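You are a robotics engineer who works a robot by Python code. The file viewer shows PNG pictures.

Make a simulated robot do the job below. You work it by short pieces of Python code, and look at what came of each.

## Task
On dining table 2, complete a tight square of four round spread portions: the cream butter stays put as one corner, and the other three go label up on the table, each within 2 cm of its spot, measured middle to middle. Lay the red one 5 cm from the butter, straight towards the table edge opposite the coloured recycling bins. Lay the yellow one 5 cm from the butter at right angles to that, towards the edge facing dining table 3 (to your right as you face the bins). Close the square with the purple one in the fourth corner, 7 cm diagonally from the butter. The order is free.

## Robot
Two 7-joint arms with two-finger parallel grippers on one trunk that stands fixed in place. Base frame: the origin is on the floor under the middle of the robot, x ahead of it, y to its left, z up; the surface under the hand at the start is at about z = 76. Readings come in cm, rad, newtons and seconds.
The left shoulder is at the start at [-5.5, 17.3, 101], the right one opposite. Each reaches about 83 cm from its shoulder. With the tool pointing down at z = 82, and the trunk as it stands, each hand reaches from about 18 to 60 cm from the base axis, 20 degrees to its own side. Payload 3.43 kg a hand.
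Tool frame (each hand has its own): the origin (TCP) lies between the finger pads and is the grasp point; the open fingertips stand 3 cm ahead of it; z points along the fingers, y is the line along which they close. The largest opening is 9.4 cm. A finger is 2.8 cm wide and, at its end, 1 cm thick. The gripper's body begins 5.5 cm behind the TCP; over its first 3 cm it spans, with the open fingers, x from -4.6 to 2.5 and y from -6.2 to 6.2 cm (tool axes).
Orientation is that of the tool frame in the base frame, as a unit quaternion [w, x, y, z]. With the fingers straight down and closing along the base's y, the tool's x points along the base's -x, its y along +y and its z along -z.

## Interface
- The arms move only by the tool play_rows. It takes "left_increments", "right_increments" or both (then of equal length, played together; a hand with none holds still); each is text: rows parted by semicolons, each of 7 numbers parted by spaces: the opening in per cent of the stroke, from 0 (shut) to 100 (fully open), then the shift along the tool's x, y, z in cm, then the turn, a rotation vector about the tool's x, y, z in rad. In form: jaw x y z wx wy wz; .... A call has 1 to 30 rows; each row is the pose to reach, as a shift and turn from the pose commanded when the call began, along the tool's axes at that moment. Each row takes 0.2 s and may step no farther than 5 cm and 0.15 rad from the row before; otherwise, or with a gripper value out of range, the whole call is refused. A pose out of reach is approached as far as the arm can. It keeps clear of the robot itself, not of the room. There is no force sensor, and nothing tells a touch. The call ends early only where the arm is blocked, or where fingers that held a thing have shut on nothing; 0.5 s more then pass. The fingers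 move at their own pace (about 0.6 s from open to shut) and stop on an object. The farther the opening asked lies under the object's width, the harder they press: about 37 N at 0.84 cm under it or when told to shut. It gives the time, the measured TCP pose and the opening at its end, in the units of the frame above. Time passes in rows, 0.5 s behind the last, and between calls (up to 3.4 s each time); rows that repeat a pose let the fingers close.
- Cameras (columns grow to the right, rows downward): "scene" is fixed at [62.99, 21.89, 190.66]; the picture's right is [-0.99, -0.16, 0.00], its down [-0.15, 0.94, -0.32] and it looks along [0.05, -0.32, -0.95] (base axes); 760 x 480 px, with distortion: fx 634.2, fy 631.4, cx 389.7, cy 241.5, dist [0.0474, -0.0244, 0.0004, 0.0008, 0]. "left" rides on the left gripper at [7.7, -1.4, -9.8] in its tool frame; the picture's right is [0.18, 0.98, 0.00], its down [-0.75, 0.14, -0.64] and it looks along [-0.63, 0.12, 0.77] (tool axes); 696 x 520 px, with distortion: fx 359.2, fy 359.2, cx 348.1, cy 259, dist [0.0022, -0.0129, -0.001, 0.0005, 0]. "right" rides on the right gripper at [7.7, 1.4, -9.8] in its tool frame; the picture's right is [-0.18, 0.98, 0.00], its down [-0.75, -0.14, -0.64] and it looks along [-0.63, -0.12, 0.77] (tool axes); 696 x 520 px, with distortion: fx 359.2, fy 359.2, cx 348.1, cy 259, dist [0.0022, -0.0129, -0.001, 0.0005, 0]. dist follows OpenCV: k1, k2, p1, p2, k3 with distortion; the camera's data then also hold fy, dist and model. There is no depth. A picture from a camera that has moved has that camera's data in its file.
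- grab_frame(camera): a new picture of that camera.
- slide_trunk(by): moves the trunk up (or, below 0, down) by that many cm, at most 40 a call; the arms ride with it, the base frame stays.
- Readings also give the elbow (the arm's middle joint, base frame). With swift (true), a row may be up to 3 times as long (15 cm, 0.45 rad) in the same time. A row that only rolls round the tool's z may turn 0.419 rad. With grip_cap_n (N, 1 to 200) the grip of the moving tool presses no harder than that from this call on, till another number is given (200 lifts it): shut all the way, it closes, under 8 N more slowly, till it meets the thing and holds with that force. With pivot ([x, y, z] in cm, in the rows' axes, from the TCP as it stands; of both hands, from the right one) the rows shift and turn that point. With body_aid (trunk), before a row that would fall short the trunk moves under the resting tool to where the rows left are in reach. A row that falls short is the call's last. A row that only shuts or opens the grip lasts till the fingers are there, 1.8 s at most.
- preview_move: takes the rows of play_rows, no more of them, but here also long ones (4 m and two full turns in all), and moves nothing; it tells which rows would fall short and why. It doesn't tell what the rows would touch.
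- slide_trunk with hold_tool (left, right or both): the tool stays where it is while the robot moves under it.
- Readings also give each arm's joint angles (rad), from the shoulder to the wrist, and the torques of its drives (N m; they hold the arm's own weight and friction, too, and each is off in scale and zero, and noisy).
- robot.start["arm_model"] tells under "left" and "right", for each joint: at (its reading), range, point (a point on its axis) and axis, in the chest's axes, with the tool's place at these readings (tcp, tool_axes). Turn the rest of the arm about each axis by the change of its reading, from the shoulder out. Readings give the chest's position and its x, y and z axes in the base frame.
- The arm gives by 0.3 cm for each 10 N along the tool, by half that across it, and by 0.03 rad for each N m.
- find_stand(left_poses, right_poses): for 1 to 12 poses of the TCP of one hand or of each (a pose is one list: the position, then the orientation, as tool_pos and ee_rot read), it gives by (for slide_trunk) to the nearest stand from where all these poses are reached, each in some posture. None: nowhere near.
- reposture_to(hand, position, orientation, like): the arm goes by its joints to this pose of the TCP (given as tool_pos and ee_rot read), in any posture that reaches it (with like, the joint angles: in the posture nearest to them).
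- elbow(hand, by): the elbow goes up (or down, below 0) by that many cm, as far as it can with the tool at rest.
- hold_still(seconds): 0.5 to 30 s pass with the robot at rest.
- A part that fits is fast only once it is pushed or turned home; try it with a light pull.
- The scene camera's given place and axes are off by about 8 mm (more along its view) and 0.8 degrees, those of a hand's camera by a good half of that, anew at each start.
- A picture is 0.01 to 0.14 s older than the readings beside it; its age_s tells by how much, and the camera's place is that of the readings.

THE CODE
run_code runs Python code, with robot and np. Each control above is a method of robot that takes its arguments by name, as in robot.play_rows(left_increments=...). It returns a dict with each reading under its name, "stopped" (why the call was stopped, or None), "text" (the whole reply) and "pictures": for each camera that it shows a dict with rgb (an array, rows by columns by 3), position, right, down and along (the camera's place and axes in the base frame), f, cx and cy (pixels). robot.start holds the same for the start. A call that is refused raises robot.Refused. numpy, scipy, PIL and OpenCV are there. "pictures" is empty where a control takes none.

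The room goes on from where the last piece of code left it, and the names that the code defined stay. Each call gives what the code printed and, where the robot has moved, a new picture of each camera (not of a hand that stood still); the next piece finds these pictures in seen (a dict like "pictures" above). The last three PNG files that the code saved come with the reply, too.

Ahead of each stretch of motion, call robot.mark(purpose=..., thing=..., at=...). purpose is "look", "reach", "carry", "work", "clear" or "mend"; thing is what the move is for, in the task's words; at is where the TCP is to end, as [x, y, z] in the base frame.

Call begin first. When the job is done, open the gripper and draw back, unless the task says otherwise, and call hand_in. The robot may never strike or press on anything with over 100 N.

Request:
begin()

```text
The code runs in /workdir/runs/start0.
clock: 0.0
left_tool_pos: [36.48, -0.59, 98.2]
left_ee_rot: [0.0, 0.0, 1.0, 0.0]
left_finger_gap: 9.39
left_joint angles: [-0.607, 0.49, -0.058, 1.574, -0.374, 1.171, 0.695]
left_joint torques: [-6.07, -12.93, 2.38, -7.65, -0.11, -0.03, -0.01]
left_elbow: [13.57, 16.96, 127.36]
right_tool_pos: [37.53, -37.4, 96.63]
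right_ee_rot: [0.0, 0.001, 1.0, 0.0]
right_finger_gap: 9.4
right_joint angles: [0.197, 0.274, -0.098, 1.504, -0.291, 1.143, -0.222]
right_joint torques: [-3.71, -12.46, 1.43, -4.12, -0.06, 0.04, 0.0]
right_elbow: [10.15, -30.13, 126.64]
trunk travel left (down, up): [-28.7, 4.9]
chest position: [-8.36, -0.15, 101.5]
chest axes: [[0.9905, 0.0, -0.1372], [0.0, 1.0, 0.0], [0.1372, 0.0, 0.9905]]
at 0 s; pictures: scene, right, left
```

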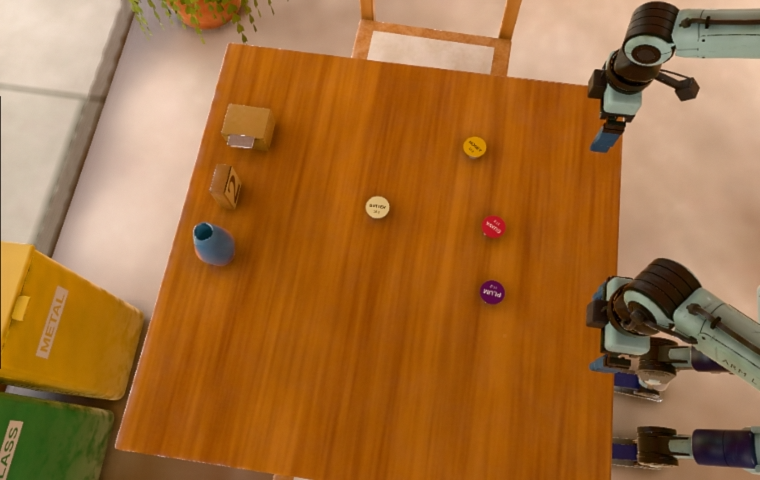

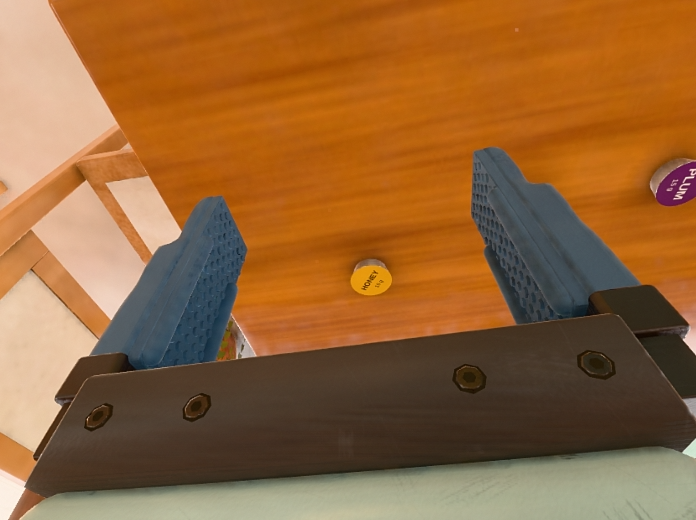

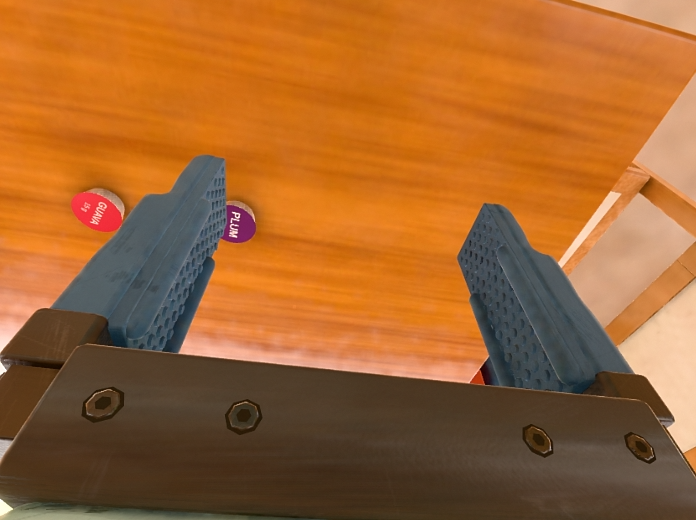

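```python
import cv2, json
from PIL import Image
print(robot.start.keys())
P=robot.start['pictures']
for k,v in P.items():
    print(k,{a:(b if a!='rgb' else b.shape) for a,b in v.items()})
print(robot.start['arm_model'])
im=P['scene']['rgb']
Image.fromarray(im).resize((1520,960),Image.LANCZOS).save('s.png')
Image.fromarray(im[120:320,340:540]).resize((1000,1000),Image.LANCZOS).save('s2.png')
```

```text
dict_keys(['stopped', 'text', 'clock', 'left_tool_pos', 'left_ee_rot', 'left_finger_gap', 'left_joint angles', 'left_joint torques', 'left_elbow', 'right_tool_pos', 'right_ee_rot', 'right_finger_gap', 'right_joint angles', 'right_joint torques', 'right_elbow', 'trunk travel left (down, up)', 'chest position', 'chest axes', 'pictures', 'arm_model'])
scene {'position': array([ 62.99,  21.89, 190.66]), 'right': array([-0.9875, -0.1579,  0.    ]), 'down': array([-0.1496,  0.9358, -0.3192]), 'along': array([ 0.0504, -0.3152, -0.9477]), 'f': 634.2, 'cx': 389.7, 'cy': 241.5, 'fy': 631.4, 'dist': array([ 0.0474, -0.0244,  0.0004,  0.0008,  0.    ]), 'model': 'radial', 'age_s': 0.024, 'rgb': (480, 760, 3)}
right {'position': array([ 29.81, -36.03, 106.54]), 'right': array([ 1.832e-01,  9.830e-01, -4.000e-04]), 'down': array([ 0.753 , -0.1401,  0.6429]), 'along': array([ 0.632 , -0.1181, -0.7659]), 'f': 359.2, 'cx': 348.1, 'cy': 259.0, 'fy': 359.2, 'dist': array([ 0.0022, -0.0129, -0.001 ,  0.0005,  0.    ]), 'model': 'radial', 'age_s': 0.037, 'rgb': (520, 696, 3)}
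left {'position': array([ 28.61,  -1.89, 108.33]), 'right': array([-1.853e-01,  9.827e-01,  2.000e-04]), 'down': array([0.7528, 0.1419, 0.6427]), 'along': array([ 0.6315,  0.1192, -0.7661]), 'f': 359.2, 'cx': 348.1, 'cy': 259.0, 'fy': 359.2, 'dist': array([ 0.0022, -0.0129, -0.001 ,  0.0005,  0.    ]), 'model': 'radial', 'age_s': 0.028, 'rgb': (520, 696, 3)}
{'left': {'at': [-0.60807, 0.49009, -0.05672, 1.57376, -0.37315, 1.17146, 0.69534], 'range': [[-2.25147, 2.25147], [-1.46608, 2.05949], [-2.56563, 2.56563], [0.03491, 2.56563], [-2.86234, 2.86234], [-2.00713, 2.00713], [-3.00197, 3.00197]], 'point': [[3.0, 11.92, -14.85], [3.0, 17.34, 0.0], [6.74, 17.83, 8.91], [18.14, 16.86, 28.68], [26.7, 11.41, 29.21], [41.96, -0.53, 23.39], [42.93, -0.54, 16.46]], 'axis': [[0.0, 0.3429, 0.9394], [0.5713, 0.771, -0.2814], [-0.3863, -0.0499, -0.921], [0.5293, 0.8058, -0.2657], [-0.7543, 0.5903, 0.2876], [0.6345, 0.7679, 0.0881], [-0.1377, 0.0002, 0.9905]], 'slides': [False, False, False, False, False, False, False], 'tcp': [44.79, -0.54, 3.09], 'tool_axes': [[-0.9905, -0.0001, -0.1377], [-0.0001, 1.0, -0.0002], [0.1377, -0.0002, -0.9905]]}, 'right': {'at': [0.1974, 0.27314, -0.09826, 1.50395, -0.29095, 1.14232, -0.22148], 'range': [[-2.25147, 2.25147], [-1.46608, 2.05949], [-2.56563, 2.56563], [0.03491, 2.56563], [-2.86234, 2.86234], [-2.00713, 2.00713], [-3.00197, 3.00197]], 'point': [[3.0, -11.92, -14.85], [3.0, -17.34, 0.0], [5.56, -21.02, 8.57], [14.8, -30.21, 27.34], [24.43, -33.42, 27.8], [43.37, -37.46, 21.94], [44.33, -37.46, 15.01]], 'axis': [[0.0, 0.3429, -0.9394], [0.1961, 0.9211, 0.3362], [0.2646, -0.3799, 0.8864], [0.2877, 0.9084, 0.3034], [0.9361, -0.1997, -0.2896], [0.2176, 0.9756, 0.0303], [0.1374, 0.0001, -0.9905]], 'slides': [False, False, False, False, False, False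, False], 'tcp': [46.19, -37.46, 1.63], 'tool_axes': [[-0.9905, -0.0001, -0.1374], [-0.0001, 1.0, 0.0001], [0.1374, 0.0001, -0.9905]]}}
at 0 s; pictures: s.png, s2.png
```

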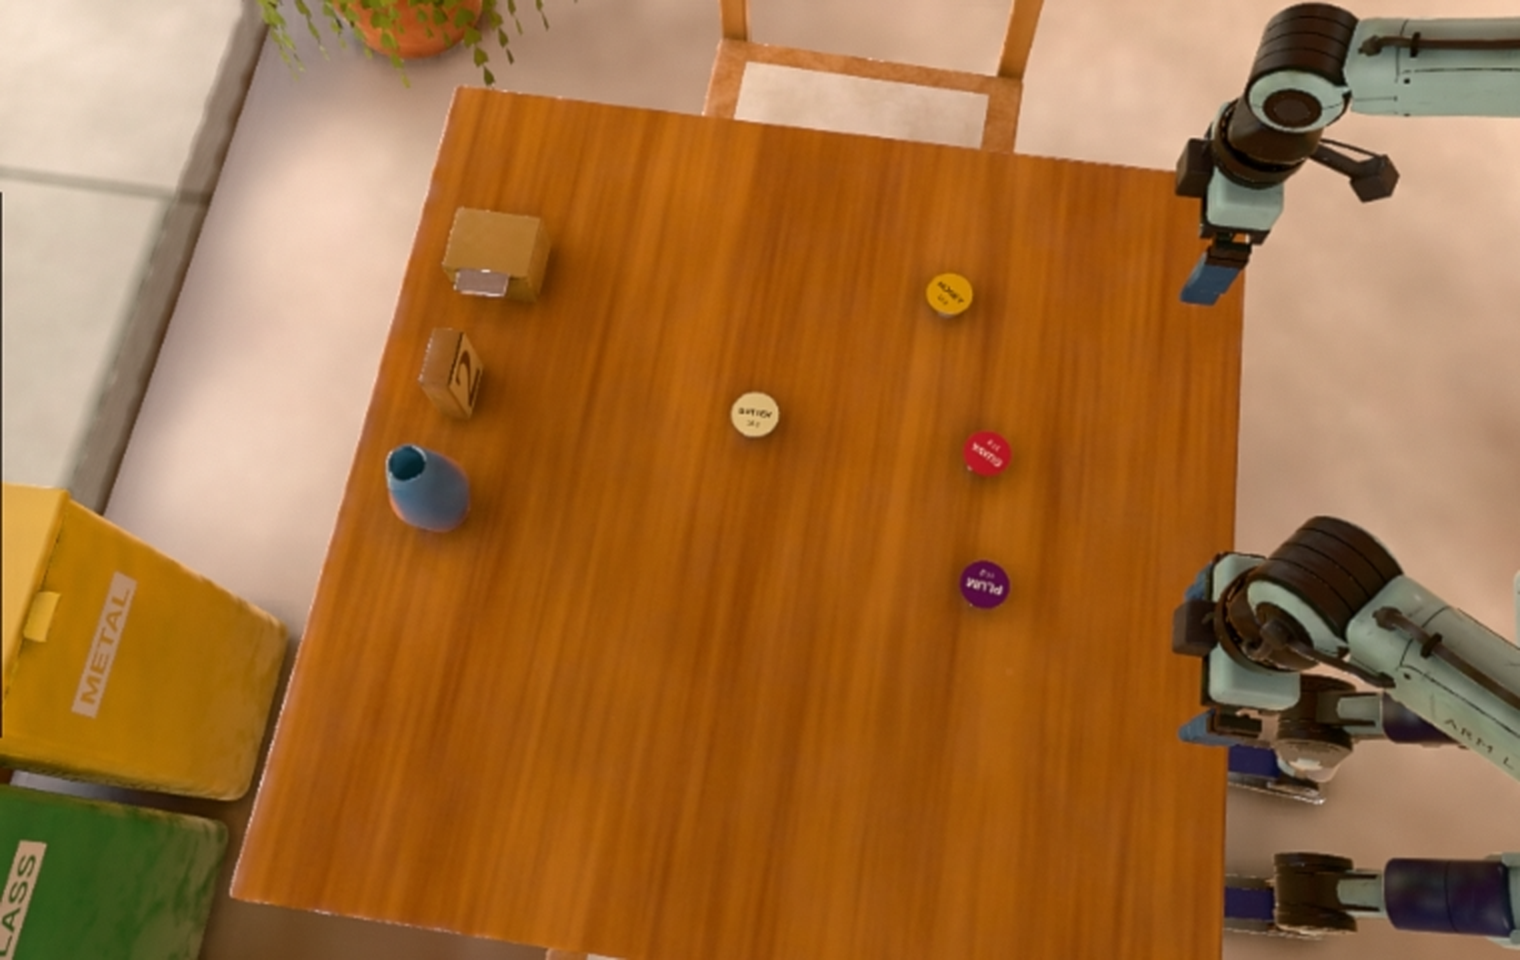

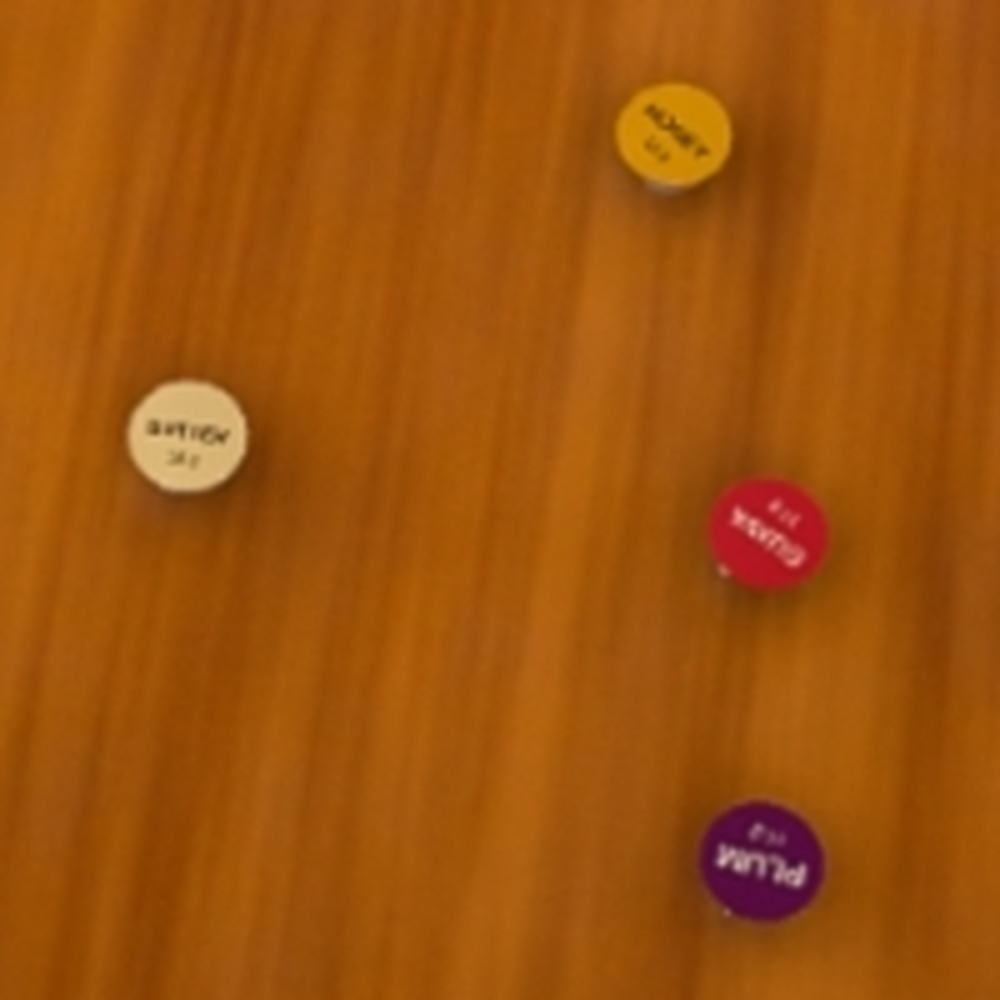

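```python
def ray(c,u,v):
    K=np.array([[c['f'],0,c['cx']],[0,c.get('fy',c['f']),c['cy']],[0,0,1]])
    p=cv2.undistortPoints(np.array([[[u,v]]],float),K,np.array(c['dist']))[0,0]
    d=p[0]*np.array(c['right'])+p[1]*np.array(c['down'])+np.array(c['along'])
    return np.array(c['position'],float),d/np.linalg.norm(d)
def onz(c,u,v,z):
    o,d=ray(c,u,v); return o+d*(z-o[2])/d[2]
def proj(c,X):
    X=np.atleast_2d(np.array(X,float))
    K=np.array([[c['f'],0,c['cx']],[0,c.get('fy',c['f']),c['cy']],[0,0,1]])
    R=np.array([c['right'],c['down'],c['along']])
    Y=(X-c['position'])@R.T
    return cv2.projectPoints(Y,np.zeros(3),np.zeros(3),K,np.array(c['dist']))[0][:,0]
def tri(rs):
    A=np.zeros((3,3));b=np.zeros(3)
    for o,d in rs:
        M=np.eye(3)-np.outer(d,d);A+=M;b+=M@o
    X=np.linalg.solve(A,b)
    return X,[np.linalg.norm(np.cross(X-o,d)) for o,d in rs]
np.set_printoptions(precision=2,suppress=True)
S=P['scene']
for n,(u,v) in dict(FR=(458,87),FL=(231,896),near1=(1243,280),near2=(1222,950),right2=(1170,172),left2=(640,957)).items():
    print(n,onz(S,u/2-.25,v/2-.25,76))
sp=dict(butter=(340+188/5-.4,120+436/5-.4),honey=(340+674/5-.4,120+135/5-.4),red=(340+769/5-.4,120+534/5-.4),plum=(340+762/5-.4,120+861/5-.4))
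for n,(u,v) in sp.items():
    print(n,onz(S,u,v,77.7), np.linalg.norm(onz(S,u-12,v,77.7)-onz(S,u+12,v,77.7)))
print(tri([ray(S,*sp['honey']),ray(P['right'],371.5,280)]))
print(tri([ray(S,*sp['red']),ray(P['left'],97,211)]))
print(tri([ray(S,*sp['plum']),ray(P['left'],234,224),ray(P['right'],682,184)]))
print(tri([ray(P['left'],234,224),ray(P['right'],682,184)]))
Image.fromarray(P['right']['rgb'][240:320,330:410]).resize((800,800),Image.LANCZOS).save('a.png')
Image.fromarray(P['left']['rgb'][170:270,60:270]).resize((1470,700),Image.LANCZOS).save('b.png')
Image.fromarray(P['right']['rgb'][140:220,616:696]).resize((800,800),Image.LANCZOS).save('c.png')
```

```text
FR [109.8  -54.82  76.  ]
FL [109.36  27.85  76.  ]
near1 [ 26.74 -44.89  76.  ]
near2 [25.89 18.89 76.  ]
right2 [ 34.71 -56.27  76.  ]
left2 [74.06 27.33 76.  ]
butter [ 72.47 -22.26  77.7 ] 4.595562097757663
honey [ 55.61 -37.95  77.7 ] 4.731492657417045
red [ 50.11 -21.77  77.7 ] 4.5269711434852224
plum [49.01 -9.01 77.7 ] 4.372870722136757
(array([ 55.84, -37.99,  78.59]), [np.float64(0.4917699812321393), np.float64(0.491769981232137)])
(array([ 50.33, -20.98,  80.34]), [np.float64(0.22506708915220713), np.float64(0.2250670891522104)])
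(array([49.9 , -9.29, 78.56]), [np.float64(0.9427875042232158), np.float64(0.7050543458778167), np.float64(0.7191461106486172)])
(array([50.77, -9.43, 77.94]), [np.float64(0.37525186140001837), np.float64(0.37525186140002187)])
at 0 s; pictures: a.png, b.png, c.png
```

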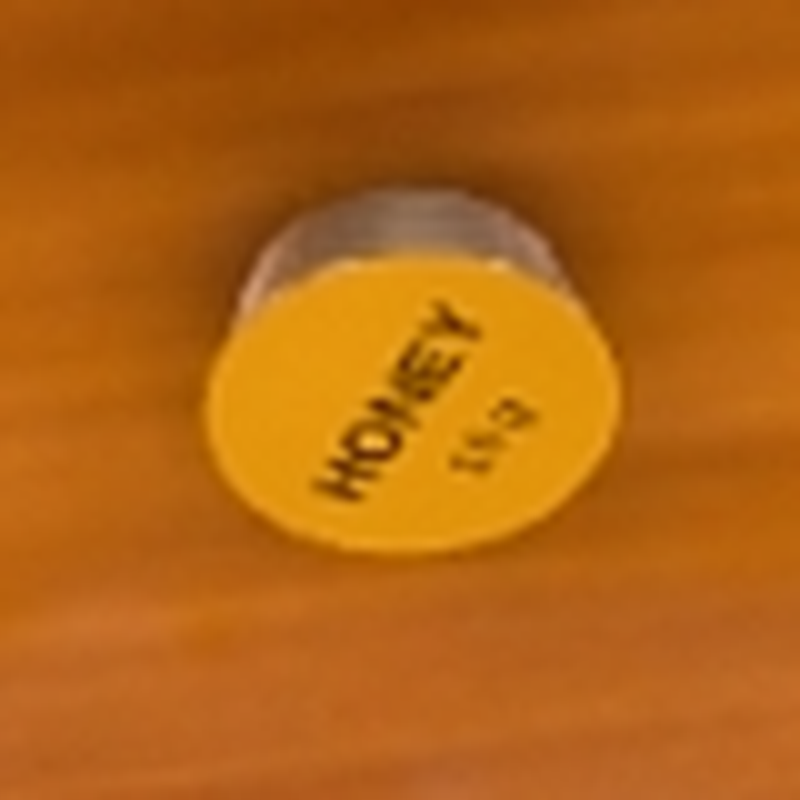

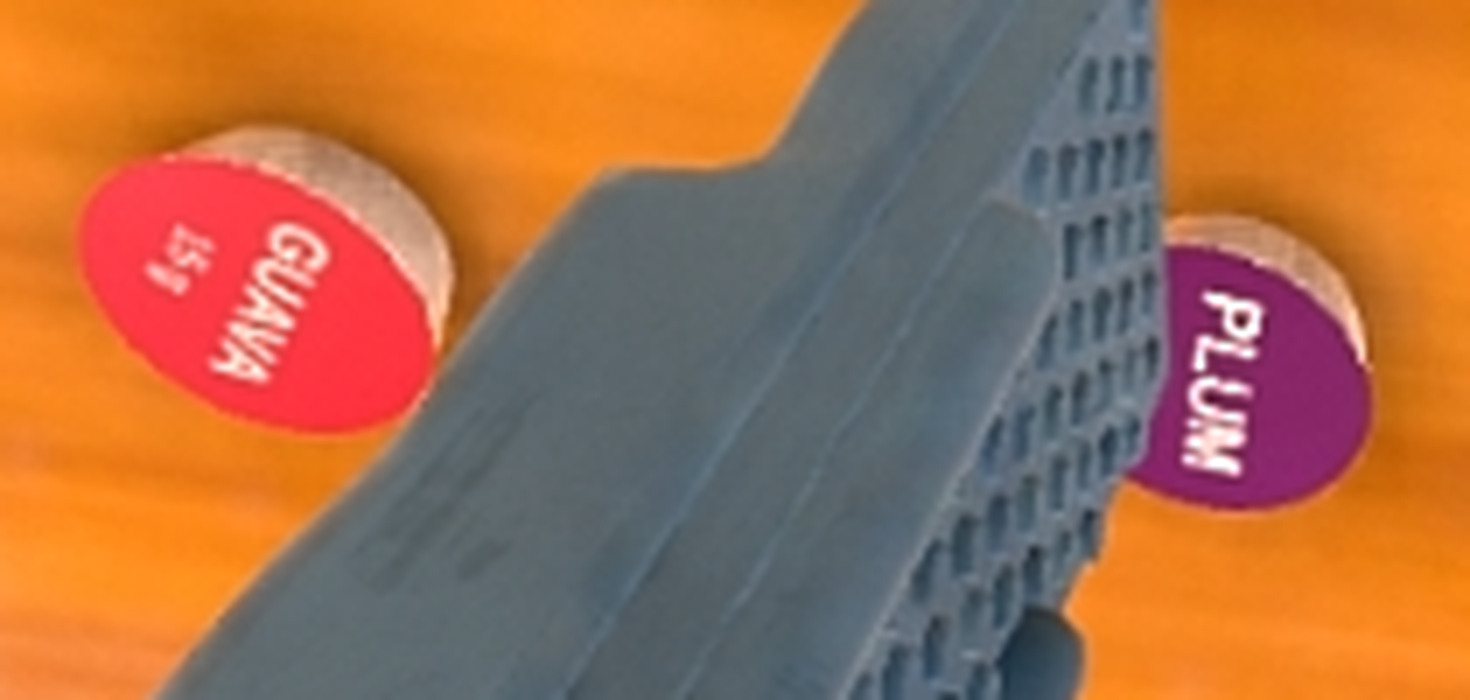

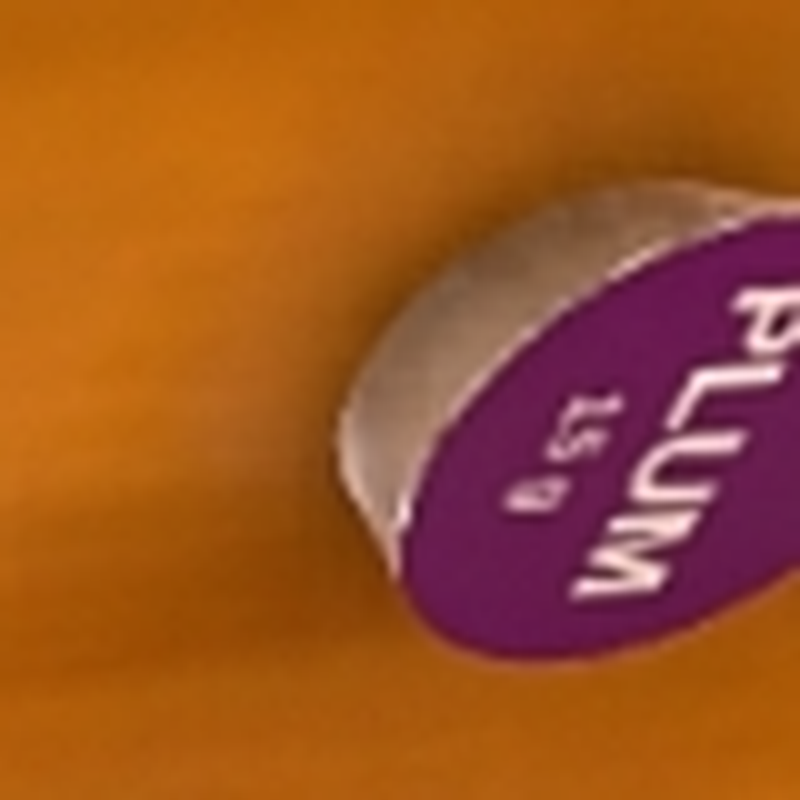

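```python
from scipy.spatial.transform import Rotation as Rot
R0=np.array([[-1,0,0],[0,1,0],[0,0,-1.]])
def ori(yaw,tilt):
    # yaw about base z, tilt: fingers lean forward (about the closing axis)
    return Rot.from_euler('z',yaw,degrees=True).as_matrix()@Rot.from_euler('y',-tilt,degrees=True).as_matrix()@R0
def quat(R):
    q=Rot.from_matrix(R).as_quat(); return [float(q[3]),float(q[0]),float(q[1]),float(q[2])]
def mat(q): return Rot.from_quat([q[1],q[2],q[3],q[0]]).as_matrix()
print(ori(0,30))
for name,p,yaws in [('yellow',[72.5,-27.3,79.3],[90,-90,45,-45,60,-60]),('red',[67.5,-22.3,79.3],[0,45,-45]),('plum',[67.5,-27.3,79.3],[45,0])]:
    for yaw in yaws:
        for tilt in [0,15,30]:
            for h in ['right','left']:
                r=robot.find_stand(**{h+'_poses':[p+quat(ori(yaw,tilt))]})
                print(name,yaw,tilt,h,r['text'][:150].replace('\n',' | '))
```

```text
[[-0.87  0.    0.5 ]
 [ 0.    1.    0.  ]
 [-0.5   0.   -0.87]]
yellow 90 0 right by: None
yellow 90 0 left by: None
yellow 90 15 right by: None
yellow 90 15 left by: None
yellow 90 30 right by: None
yellow 90 30 left by: None
yellow -90 0 right by: None
yellow -90 0 left by: None
yellow -90 15 right by: None
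yellow -90 15 left by: None
yellow -90 30 right by: None
yellow -90 30 left by: None
yellow 45 0 right by: None
yellow 45 0 left by: None
yellow 45 15 right by: None
yellow 45 15 left by: None
yellow 45 30 right by: None
yellow 45 30 left by: None
yellow -45 0 right by: None
yellow -45 0 left by: None
yellow -45 15 right by: None
yellow -45 15 left by: None
yellow -45 30 right by: None
yellow -45 30 left by: None
yellow 60 0 right by: None
yellow 60 0 left by: None
yellow 60 15 right by: None
yellow 60 15 left by: None
yellow 60 30 right by: None
yellow 60 30 left by: None
yellow -60 0 right by: None
yellow -60 0 left by: None
yellow -60 15 right by: None
yellow -60 15 left by: None
yellow -60 30 right by: None
yellow -60 30 left by: None
red 0 0 right by: None
red 0 0 left by: None
red 0 15 right by: None
red 0 15 left by: None
red 0 30 right by: None
red 0 30 left by: None
red 45 0 right by: None
red 45 0 left by: None
red 45 15 right by: None
red 45 15 left by: None
red 45 30 right by: None
red 45 30 left by: None
red -45 0 right by: None
red -45 0 left by: None
red -45 15 right by: None
red -45 15 left by: None
red -45 30 right by: None
red -45 30 left by: None
plum 45 0 right by: None
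plum 45 0 left by: None
plum 45 15 right by: None
plum 45 15 left by: None
plum 45 30 right by: None
plum 45 30 left by: None
plum 0 0 right by: None
plum 0 0 left by: None
plum 0 15 right by: None
plum 0 15 left by: None
plum 0 30 right by: None
plum 0 30 left by: None
at 0 s; pictures: scene
```

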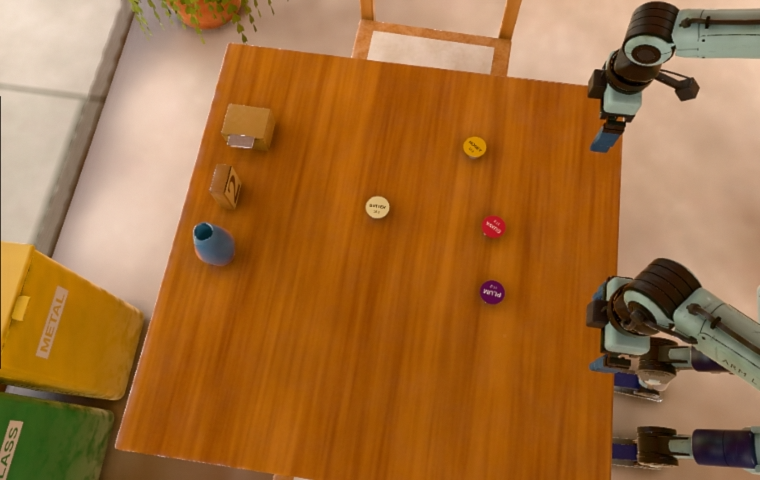

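```python
import time
t=time.time()
def fs(h,p,R):
    r=robot.find_stand(**{h+'_poses':[list(map(float,p))+quat(R)]})
    return r['by']
print(robot.find_stand(right_poses=[[50,-22,79.3]+quat(ori(0,0))]))
for tilt in [0,20,30,40,45,50,60,70,80]:
    out=[]
    for x in range(54,76,2):
        b=fs('right',[x,-27.3,79.0],ori(-7,tilt))
        out.append((x,b))
        if b is None: break
    print(tilt,out)
print(time.time()-t)
```

```text
{'stopped': None, 'text': 'by: 0.0', 'by': 0.0, 'pictures': {}}
0 [(54, None)]
20 [(54, 0.0), (56, 0.0), (58, 0.0), (60, 0.0), (62, None)]
30 [(54, 0.0), (56, 0.0), (58, 0.0), (60, 0.0), (62, 0.0), (64, None)]
40 [(54, 0.0), (56, 0.0), (58, 0.0), (60, 0.0), (62, 0.0), (64, 0.0), (66, None)]
45 [(54, 0.0), (56, 0.0), (58, 0.0), (60, 0.0), (62, 0.0), (64, 0.0), (66, 0.0), (68, None)]
50 [(54, 0.0), (56, 0.0), (58, 0.0), (60, 0.0), (62, 0.0), (64, 0.0), (66, 0.0), (68, 0.0), (70, None)]
60 [(54, 0.0), (56, 0.0), (58, 0.0), (60, 0.0), (62, 0.0), (64, 0.0), (66, 0.0), (68, 0.0), (70, None)]
70 [(54, 0.0), (56, 0.0), (58, 0.0), (60, 0.0), (62, 0.0), (64, 0.0), (66, 0.0), (68, 0.0), (70, 0.0), (72, None)]
80 [(54, 0.0), (56, 0.0), (58, 0.0), (60, 0.0), (62, -20.0), (64, -20.0), (66, -20.0), (68, -20.0), (70, 0.0), (72, None)]
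10.239733219146729
at 0 s; pictures: scene
```

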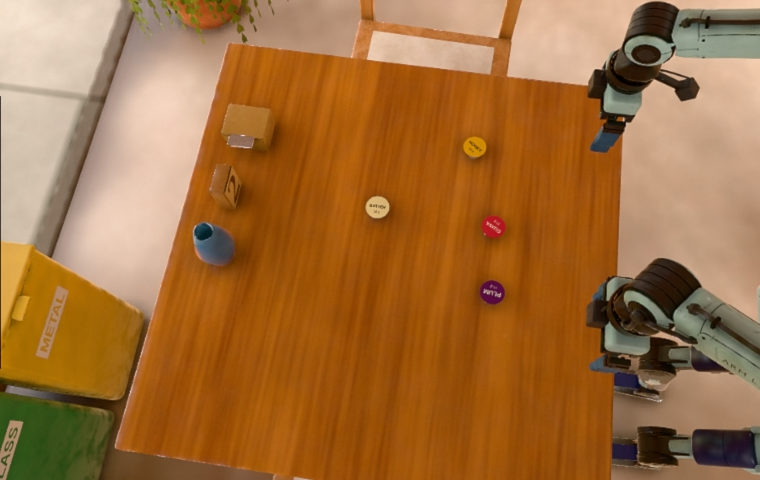

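```python
AM=robot.start['arm_model']['right']
Cp=np.array(robot.start['chest position']);Ca=np.array(robot.start['chest axes']).T
def fk(q,full=False,Cp=Cp,Ca=Ca):
    T=np.eye(4);pts=[]
    for i in range(7):
        a=np.array(AM['axis'][i]);a/=np.linalg.norm(a);p=np.array(AM['point'][i])
        pts.append(Cp+Ca@(T[:3,:3]@p+T[:3,3]))
        R=Rot.from_rotvec(a*(q[i]-AM['at'][i])).as_matrix()
        M=np.eye(4);M[:3,:3]=R;M[:3,3]=p-R@p
        T=T@M
    p=Cp+Ca@(T[:3,:3]@np.array(AM['tcp'])+T[:3,3]);R=Ca@T[:3,:3]@np.array(AM['tool_axes']).T
    return (p,R,pts) if full else (p,R)
print(fk(robot.start['right_joint angles'],True))
# draw tool frame grid on right hand in scene
p0=np.array(robot.start['right_tool_pos']);Rr=mat(robot.start['right_ee_rot'])
sc=6;x0,y0=560,0
big=np.array(Image.fromarray(S['rgb'][y0:y0+170,x0:x0+160]).resize((160*sc,170*sc),Image.LANCZOS))
for t_ in [(0,4.7,3),(1.4,5.7,3),(-1.4,5.7,3),(7.7,1.4,-9.8),(-4.6,0,-5.5),(-4.6,0,-8.5),(2.5,6.2,-5.5),(0,0,-20.4)]:
    u=proj(S,p0+Rr@np.array(t_))[0];c=(int((u[0]-x0+.5)*sc),int((u[1]-y0+.5)*sc))
    cv2.circle(big,c,4,(255,0,0),-1);cv2.putText(big,str(t_),c,0,.5,(255,255,0),1)
Image.fromarray(big).save('a.png')
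C=P['right']
Image.fromarray(C['rgb'][130:380,80:330]).resize((1000,1000),Image.LANCZOS).save('b.png')
Image.fromarray(C['rgb'][110:360,430:680]).resize((1000,1000),Image.LANCZOS).save('c.png')
```

```text
(array([ 37.61, -37.57,  96.74]), array([[-1., -0., -0.],
       [-0.,  1.,  0.],
       [ 0.,  0., -1.]]), [array([ -7.43, -12.07,  86.38]), array([ -5.39, -17.49, 101.09]), array([ -1.67, -21.17, 109.22]), array([ 10.08, -30.36, 126.54]), array([ 19.68, -33.56, 125.66]), array([ 37.63, -37.58, 117.25]), array([ 37.63, -37.58, 110.25])])
at 0 s; pictures: a.png, b.png, c.png
```

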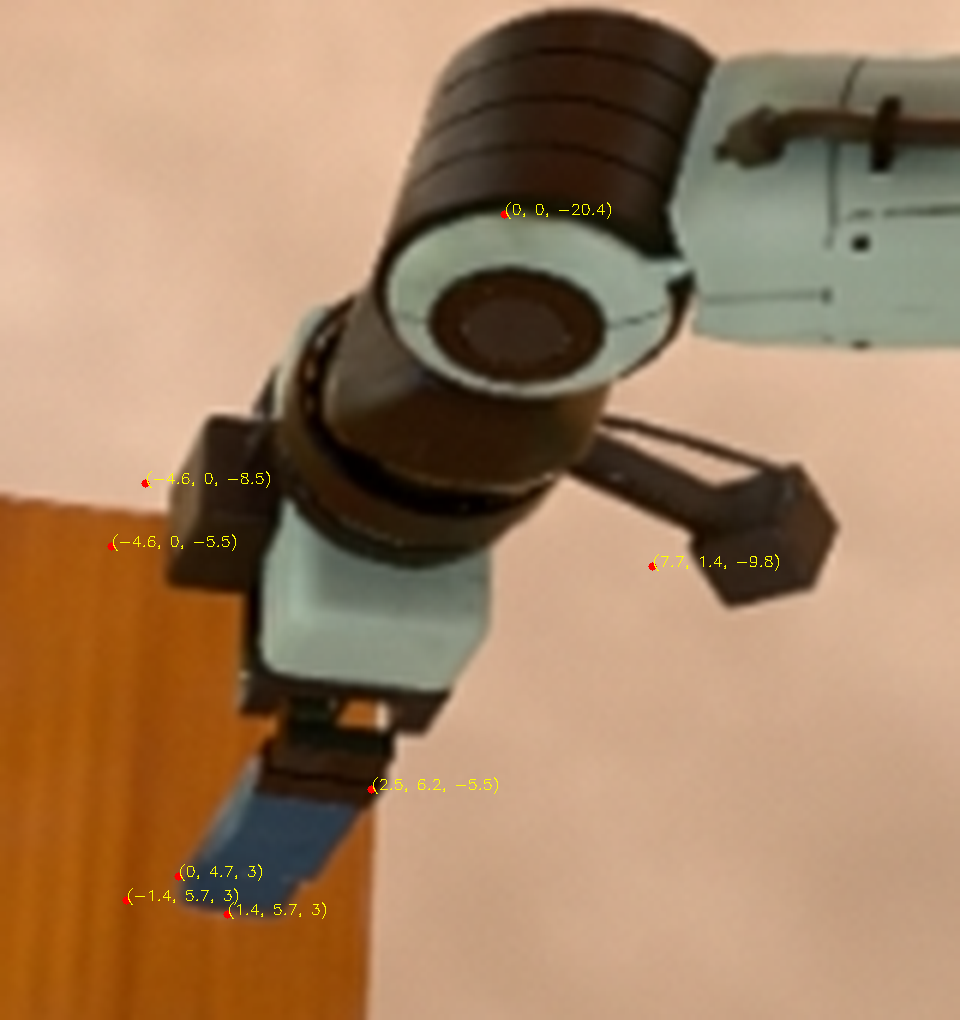

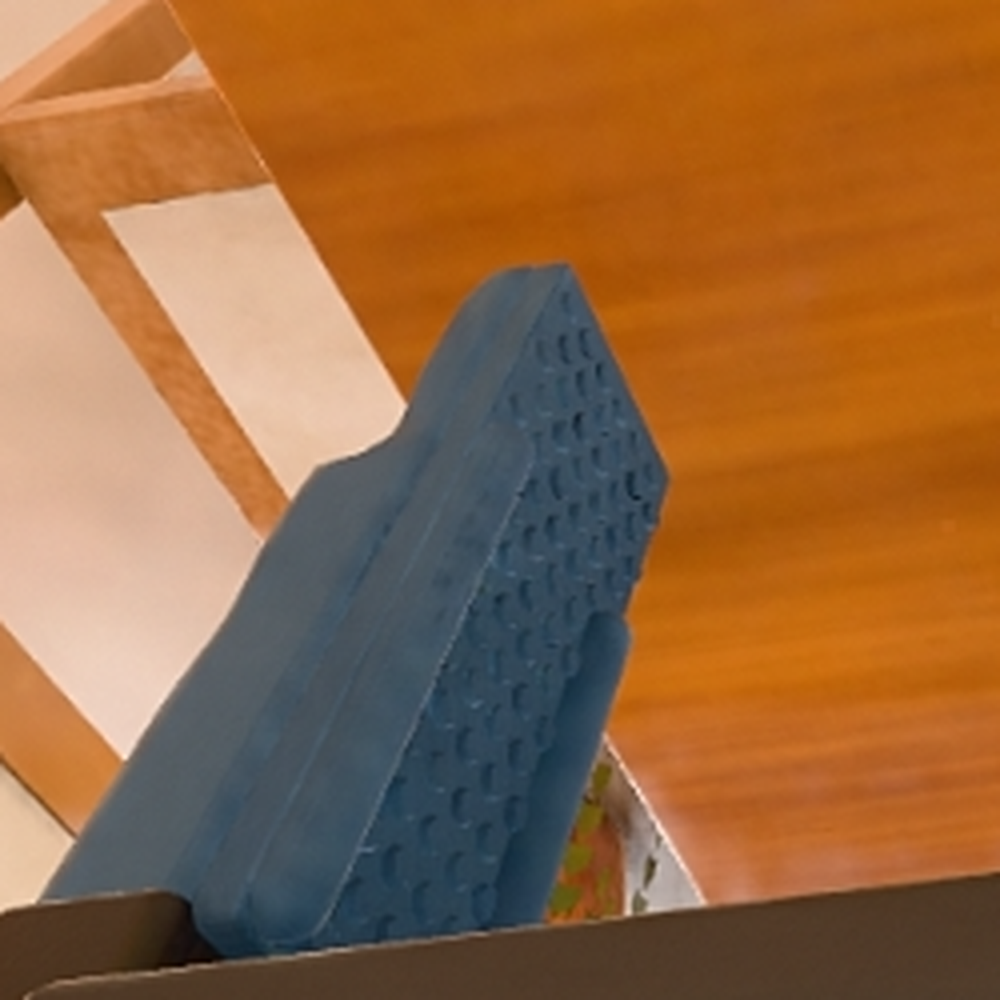

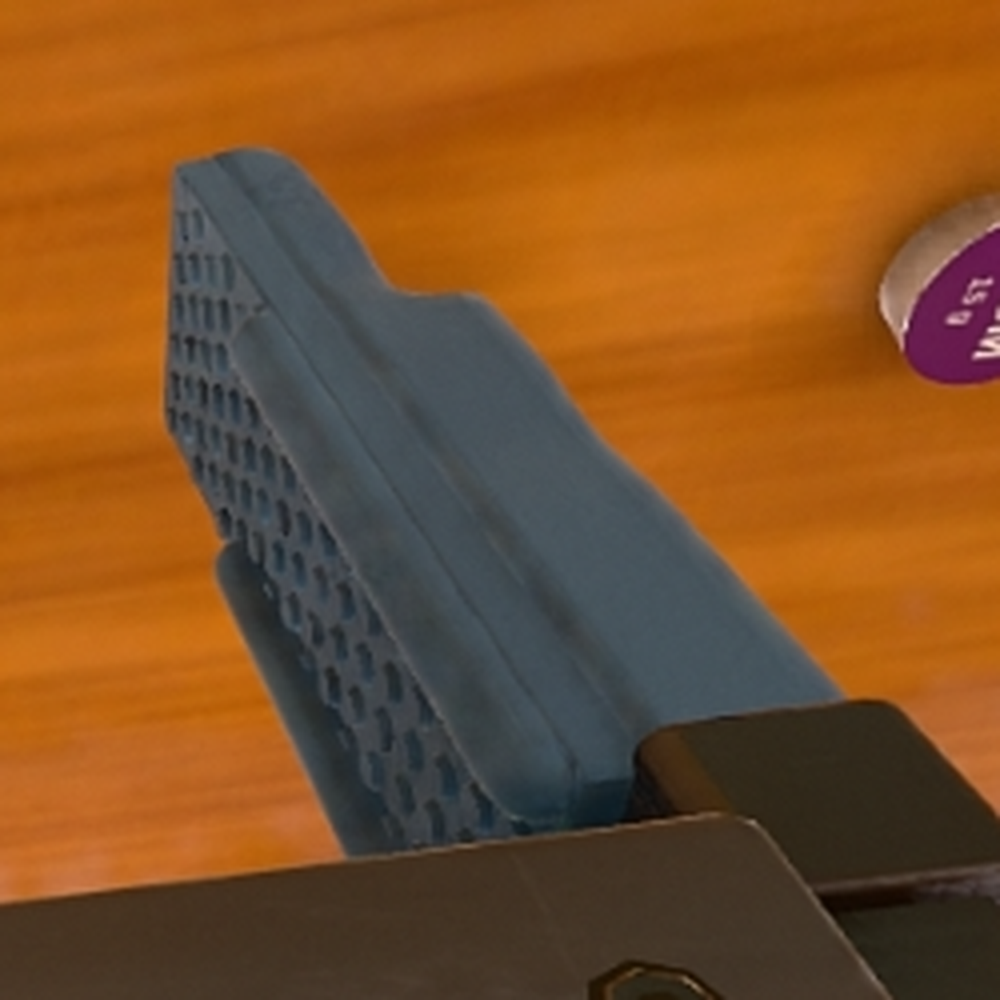

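```python
def tool_cam(c,p,R):
    d=dict(c);d['position']=R.T@(np.array(c['position'])-p)
    for k in('right','down','along'):d[k]=R.T@np.array(c[k])
    return d
Ct=tool_cam(P['right'],p0,Rr);print(Ct['position'])
for uv in [(221.6,195.6),(246.6,249.1),(473.9,151.6),(471.4,214.1),(180,237),(159,246),(527,182),(550,183),(500,149),(203,198)]:
    print(uv,onz(Ct,*uv,3.0))
pl=np.array(robot.start['left_tool_pos']);Rl=mat(robot.start['left_ee_rot'])
Clt=tool_cam(P['left'],pl,Rl);print(Clt['position'])
for uv in [(224.5,159),(226,221),(485,203),(458,258)]:
    print(uv,onz(Clt,*uv,3.0))
# side profile on plane x=1.3
for uv in [(473.9,151.6),(491,147),(503,150),(527,182),(550,183),(580,220),(640,284),(489,192),(497,186),(560,314)]:
    o,d=ray(Ct,*uv);print(uv,o+d*(1.3-o[0])/d[0])
Image.fromarray(P['left']['rgb'][130:380,60:310]).resize((1000,1000),Image.LANCZOS).save('b.png')
Image.fromarray(P['left']['rgb'][150:400,420:670]).resize((1000,1000),Image.LANCZOS).save('c.png')
a=np.hstack([S['rgb'][100:170,575:645],S['rgb'][320:390,575:645]])
Image.fromarray(a).resize((1680,840),Image.LANCZOS).save('a.png')
```

```text
[ 7.72  1.35 -9.91]
(221.6, 195.6) [ 1.33 -5.09  3.  ]
(246.6, 249.1) [-1.51 -5.09  3.  ]
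(473.9, 151.6) [1.38 4.97 3.  ]
(471.4, 214.1) [-1.44  4.98  3.  ]
(180, 237) [-0.32 -7.77  3.  ]
(159, 246) [-0.62 -8.96  3.  ]
(527, 182) [-0.3  7.1  3. ]
(550, 183) [-0.51  8.01  3.  ]
(500, 149) [1.31 5.93 3.  ]
(203, 198) [ 1.36 -5.89  3.  ]
[  7.87  -1.3  -10.13]
(224.5, 159) [ 1.12 -4.89  3.  ]
(226, 221) [-1.81 -4.92  3.  ]
(485, 203) [1.14 5.85 3.  ]
(458, 258) [-1.93  5.87  3.  ]
(473.9, 151.6) [1.3  5.02 3.16]
(491, 147) [1.3  5.69 3.3 ]
(503, 150) [1.3  6.   2.89]
(527, 182) [1.3  5.96 0.43]
(550, 183) [1.3  6.55 0.16]
(580, 220) [ 1.3   6.48 -1.87]
(640, 284) [ 1.3   6.56 -4.35]
(489, 192) [1.3  4.71 0.19]
(497, 186) [1.3  5.04 0.47]
(560, 314) [ 1.3   4.68 -4.9 ]
at 0 s; pictures: b.png, c.png, a.png
```

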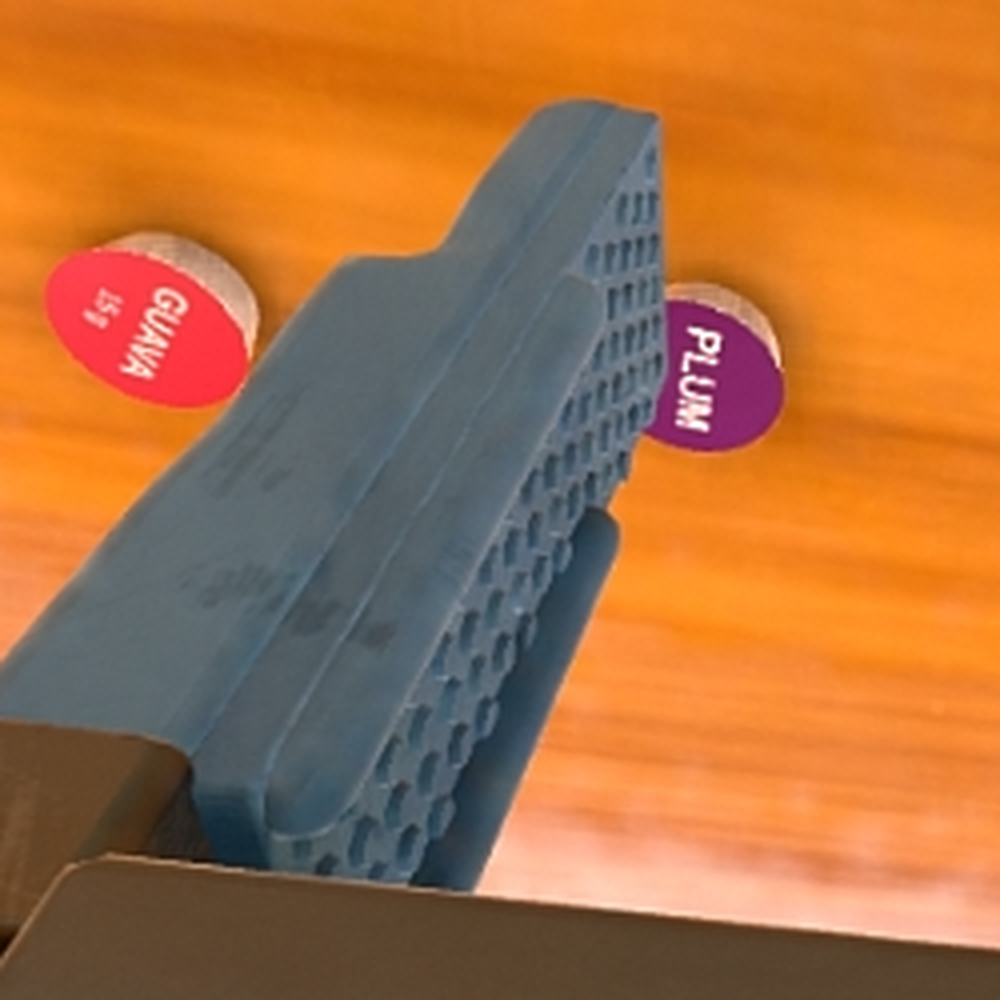

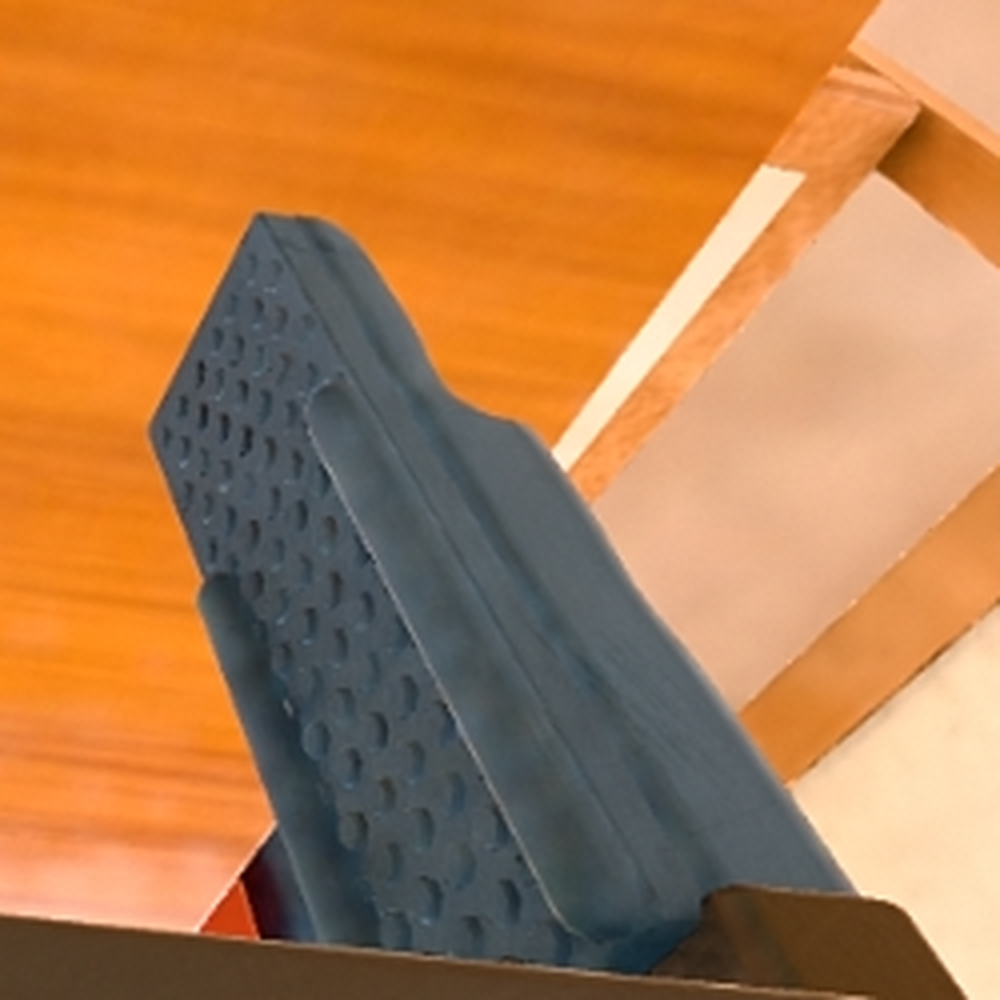

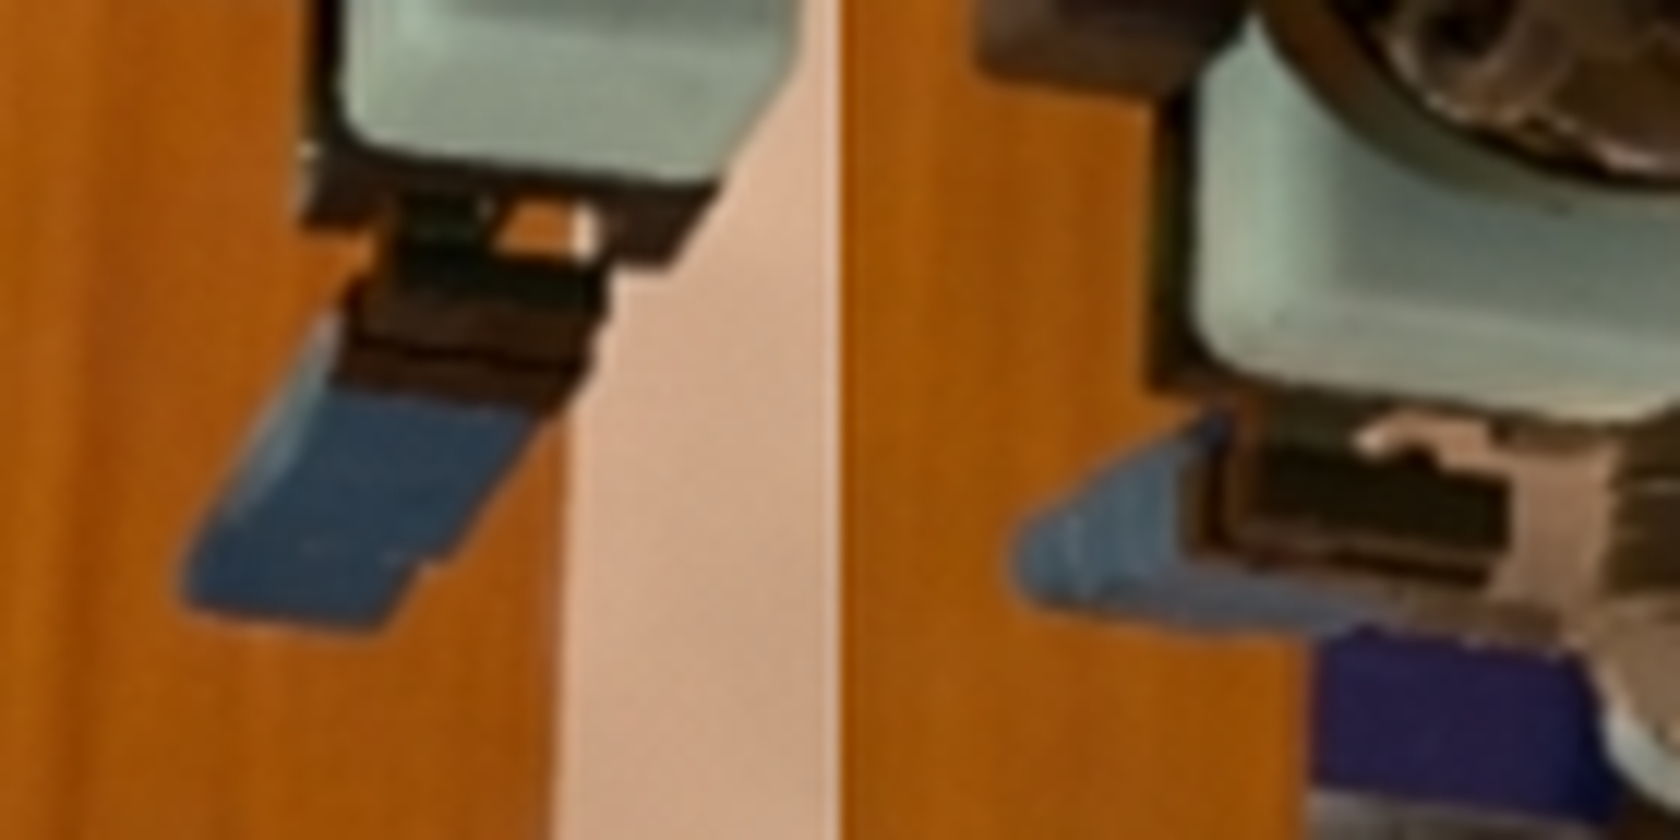

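```python
from scipy.optimize import least_squares
from scipy import ndimage as ndi
def rim_pts(c,seed,kind,rad):
    rgb=c['rgb'];k=4
    u0=max(0,int(seed[0]-rad));v0=max(0,int(seed[1]-rad));u1=min(rgb.shape[1],int(seed[0]+rad));v1=min(rgb.shape[0],int(seed[1]+rad))
    a=cv2.resize(rgb[v0:v1,u0:u1],None,fx=k,fy=k,interpolation=cv2.INTER_CUBIC).astype(float)
    r,g,b=a[...,0],a[...,1],a[...,2]
    f={'butter':b,'honey':g-b-0.45*r,'red':0.3*r-g+b*0.7,'plum':b-g}[kind]
    yy,xx=np.mgrid[:f.shape[0],:f.shape[1]];d=np.hypot(xx-(seed[0]-u0)*k,yy-(seed[1]-v0)*k)/k
    fi=np.percentile(f[d<rad*0.4],70);fo=np.median(f[d>rad*0.9])
    m=f>(fi+fo)/2
    m=ndi.binary_fill_holes(m);m=ndi.binary_opening(m,iterations=3)
    lab,n=ndi.label(m);l=np.bincount(lab[d<rad*.4],minlength=2)[1:].argmax()+1
    cs=cv2.findContours((lab==l).astype(np.uint8),cv2.RETR_EXTERNAL,cv2.CHAIN_APPROX_NONE)[0]
    cn=max(cs,key=len)[:,0].astype(float)
    return (cn+.5)/k-.5+[u0,v0]
def sub(p,n=40): return p[np.linspace(0,len(p)-1,n).astype(int)]
rims=[]
for n in sp:
    p=rim_pts(S,sp[n],n,20);print(n,cv2.fitEllipse(p.astype(np.float32)));rims.append(('scene',0,n,sub(p)))
p=rim_pts(P['right'],(371,280),'honey',30);rims.append(('right',0,'honey',sub(p)))
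p=rim_pts(P['right'],(678,186),'plum',38);p=p[p[:,0]<693];rims.append(('right',0,'plum',sub(p)))
p=rim_pts(P['left'],(95,211),'red',30);p=p[p[:,0]<114];rims.append(('left',0,'red',sub(p)))
p=rim_pts(P['left'],(240,224),'plum',30);p=p[p[:,0]>229];rims.append(('left',0,'plum',sub(p)))
tiles=[]
for cam,_,n,p in rims:
    c=p.mean(0).astype(int);a=np.pad(P[cam]['rgb'],((40,40),(40,40),(0,0)))[c[1]:c[1]+80,c[0]:c[0]+80]
    a=cv2.resize(a,None,fx=5,fy=5,interpolation=cv2.INTER_CUBIC)
    for q in p: cv2.circle(a,tuple(((q-c+40+.5)*5).astype(int).tolist()),2,(0,255,0),-1)
    tiles.append(a)
Image.fromarray(np.vstack([np.hstack(tiles[:4]),np.hstack(tiles[4:])])).save('a.png')
```

```text
butter ((377.041259765625, 206.790283203125), (21.999649047851562, 23.56670379638672), 83.29875946044922)
honey ((474.24993896484375, 145.86062622070312), (19.51003646850586, 23.086111068725586), 100.29242706298828)
red ((493.0703430175781, 226.27352905273438), (22.006467819213867, 23.898534774780273), 106.45429229736328)
plum ((491.714599609375, 291.991455078125), (23.6490478515625, 25.5871639251709), 112.81620025634766)
at 0 s; pictures: a.png
```

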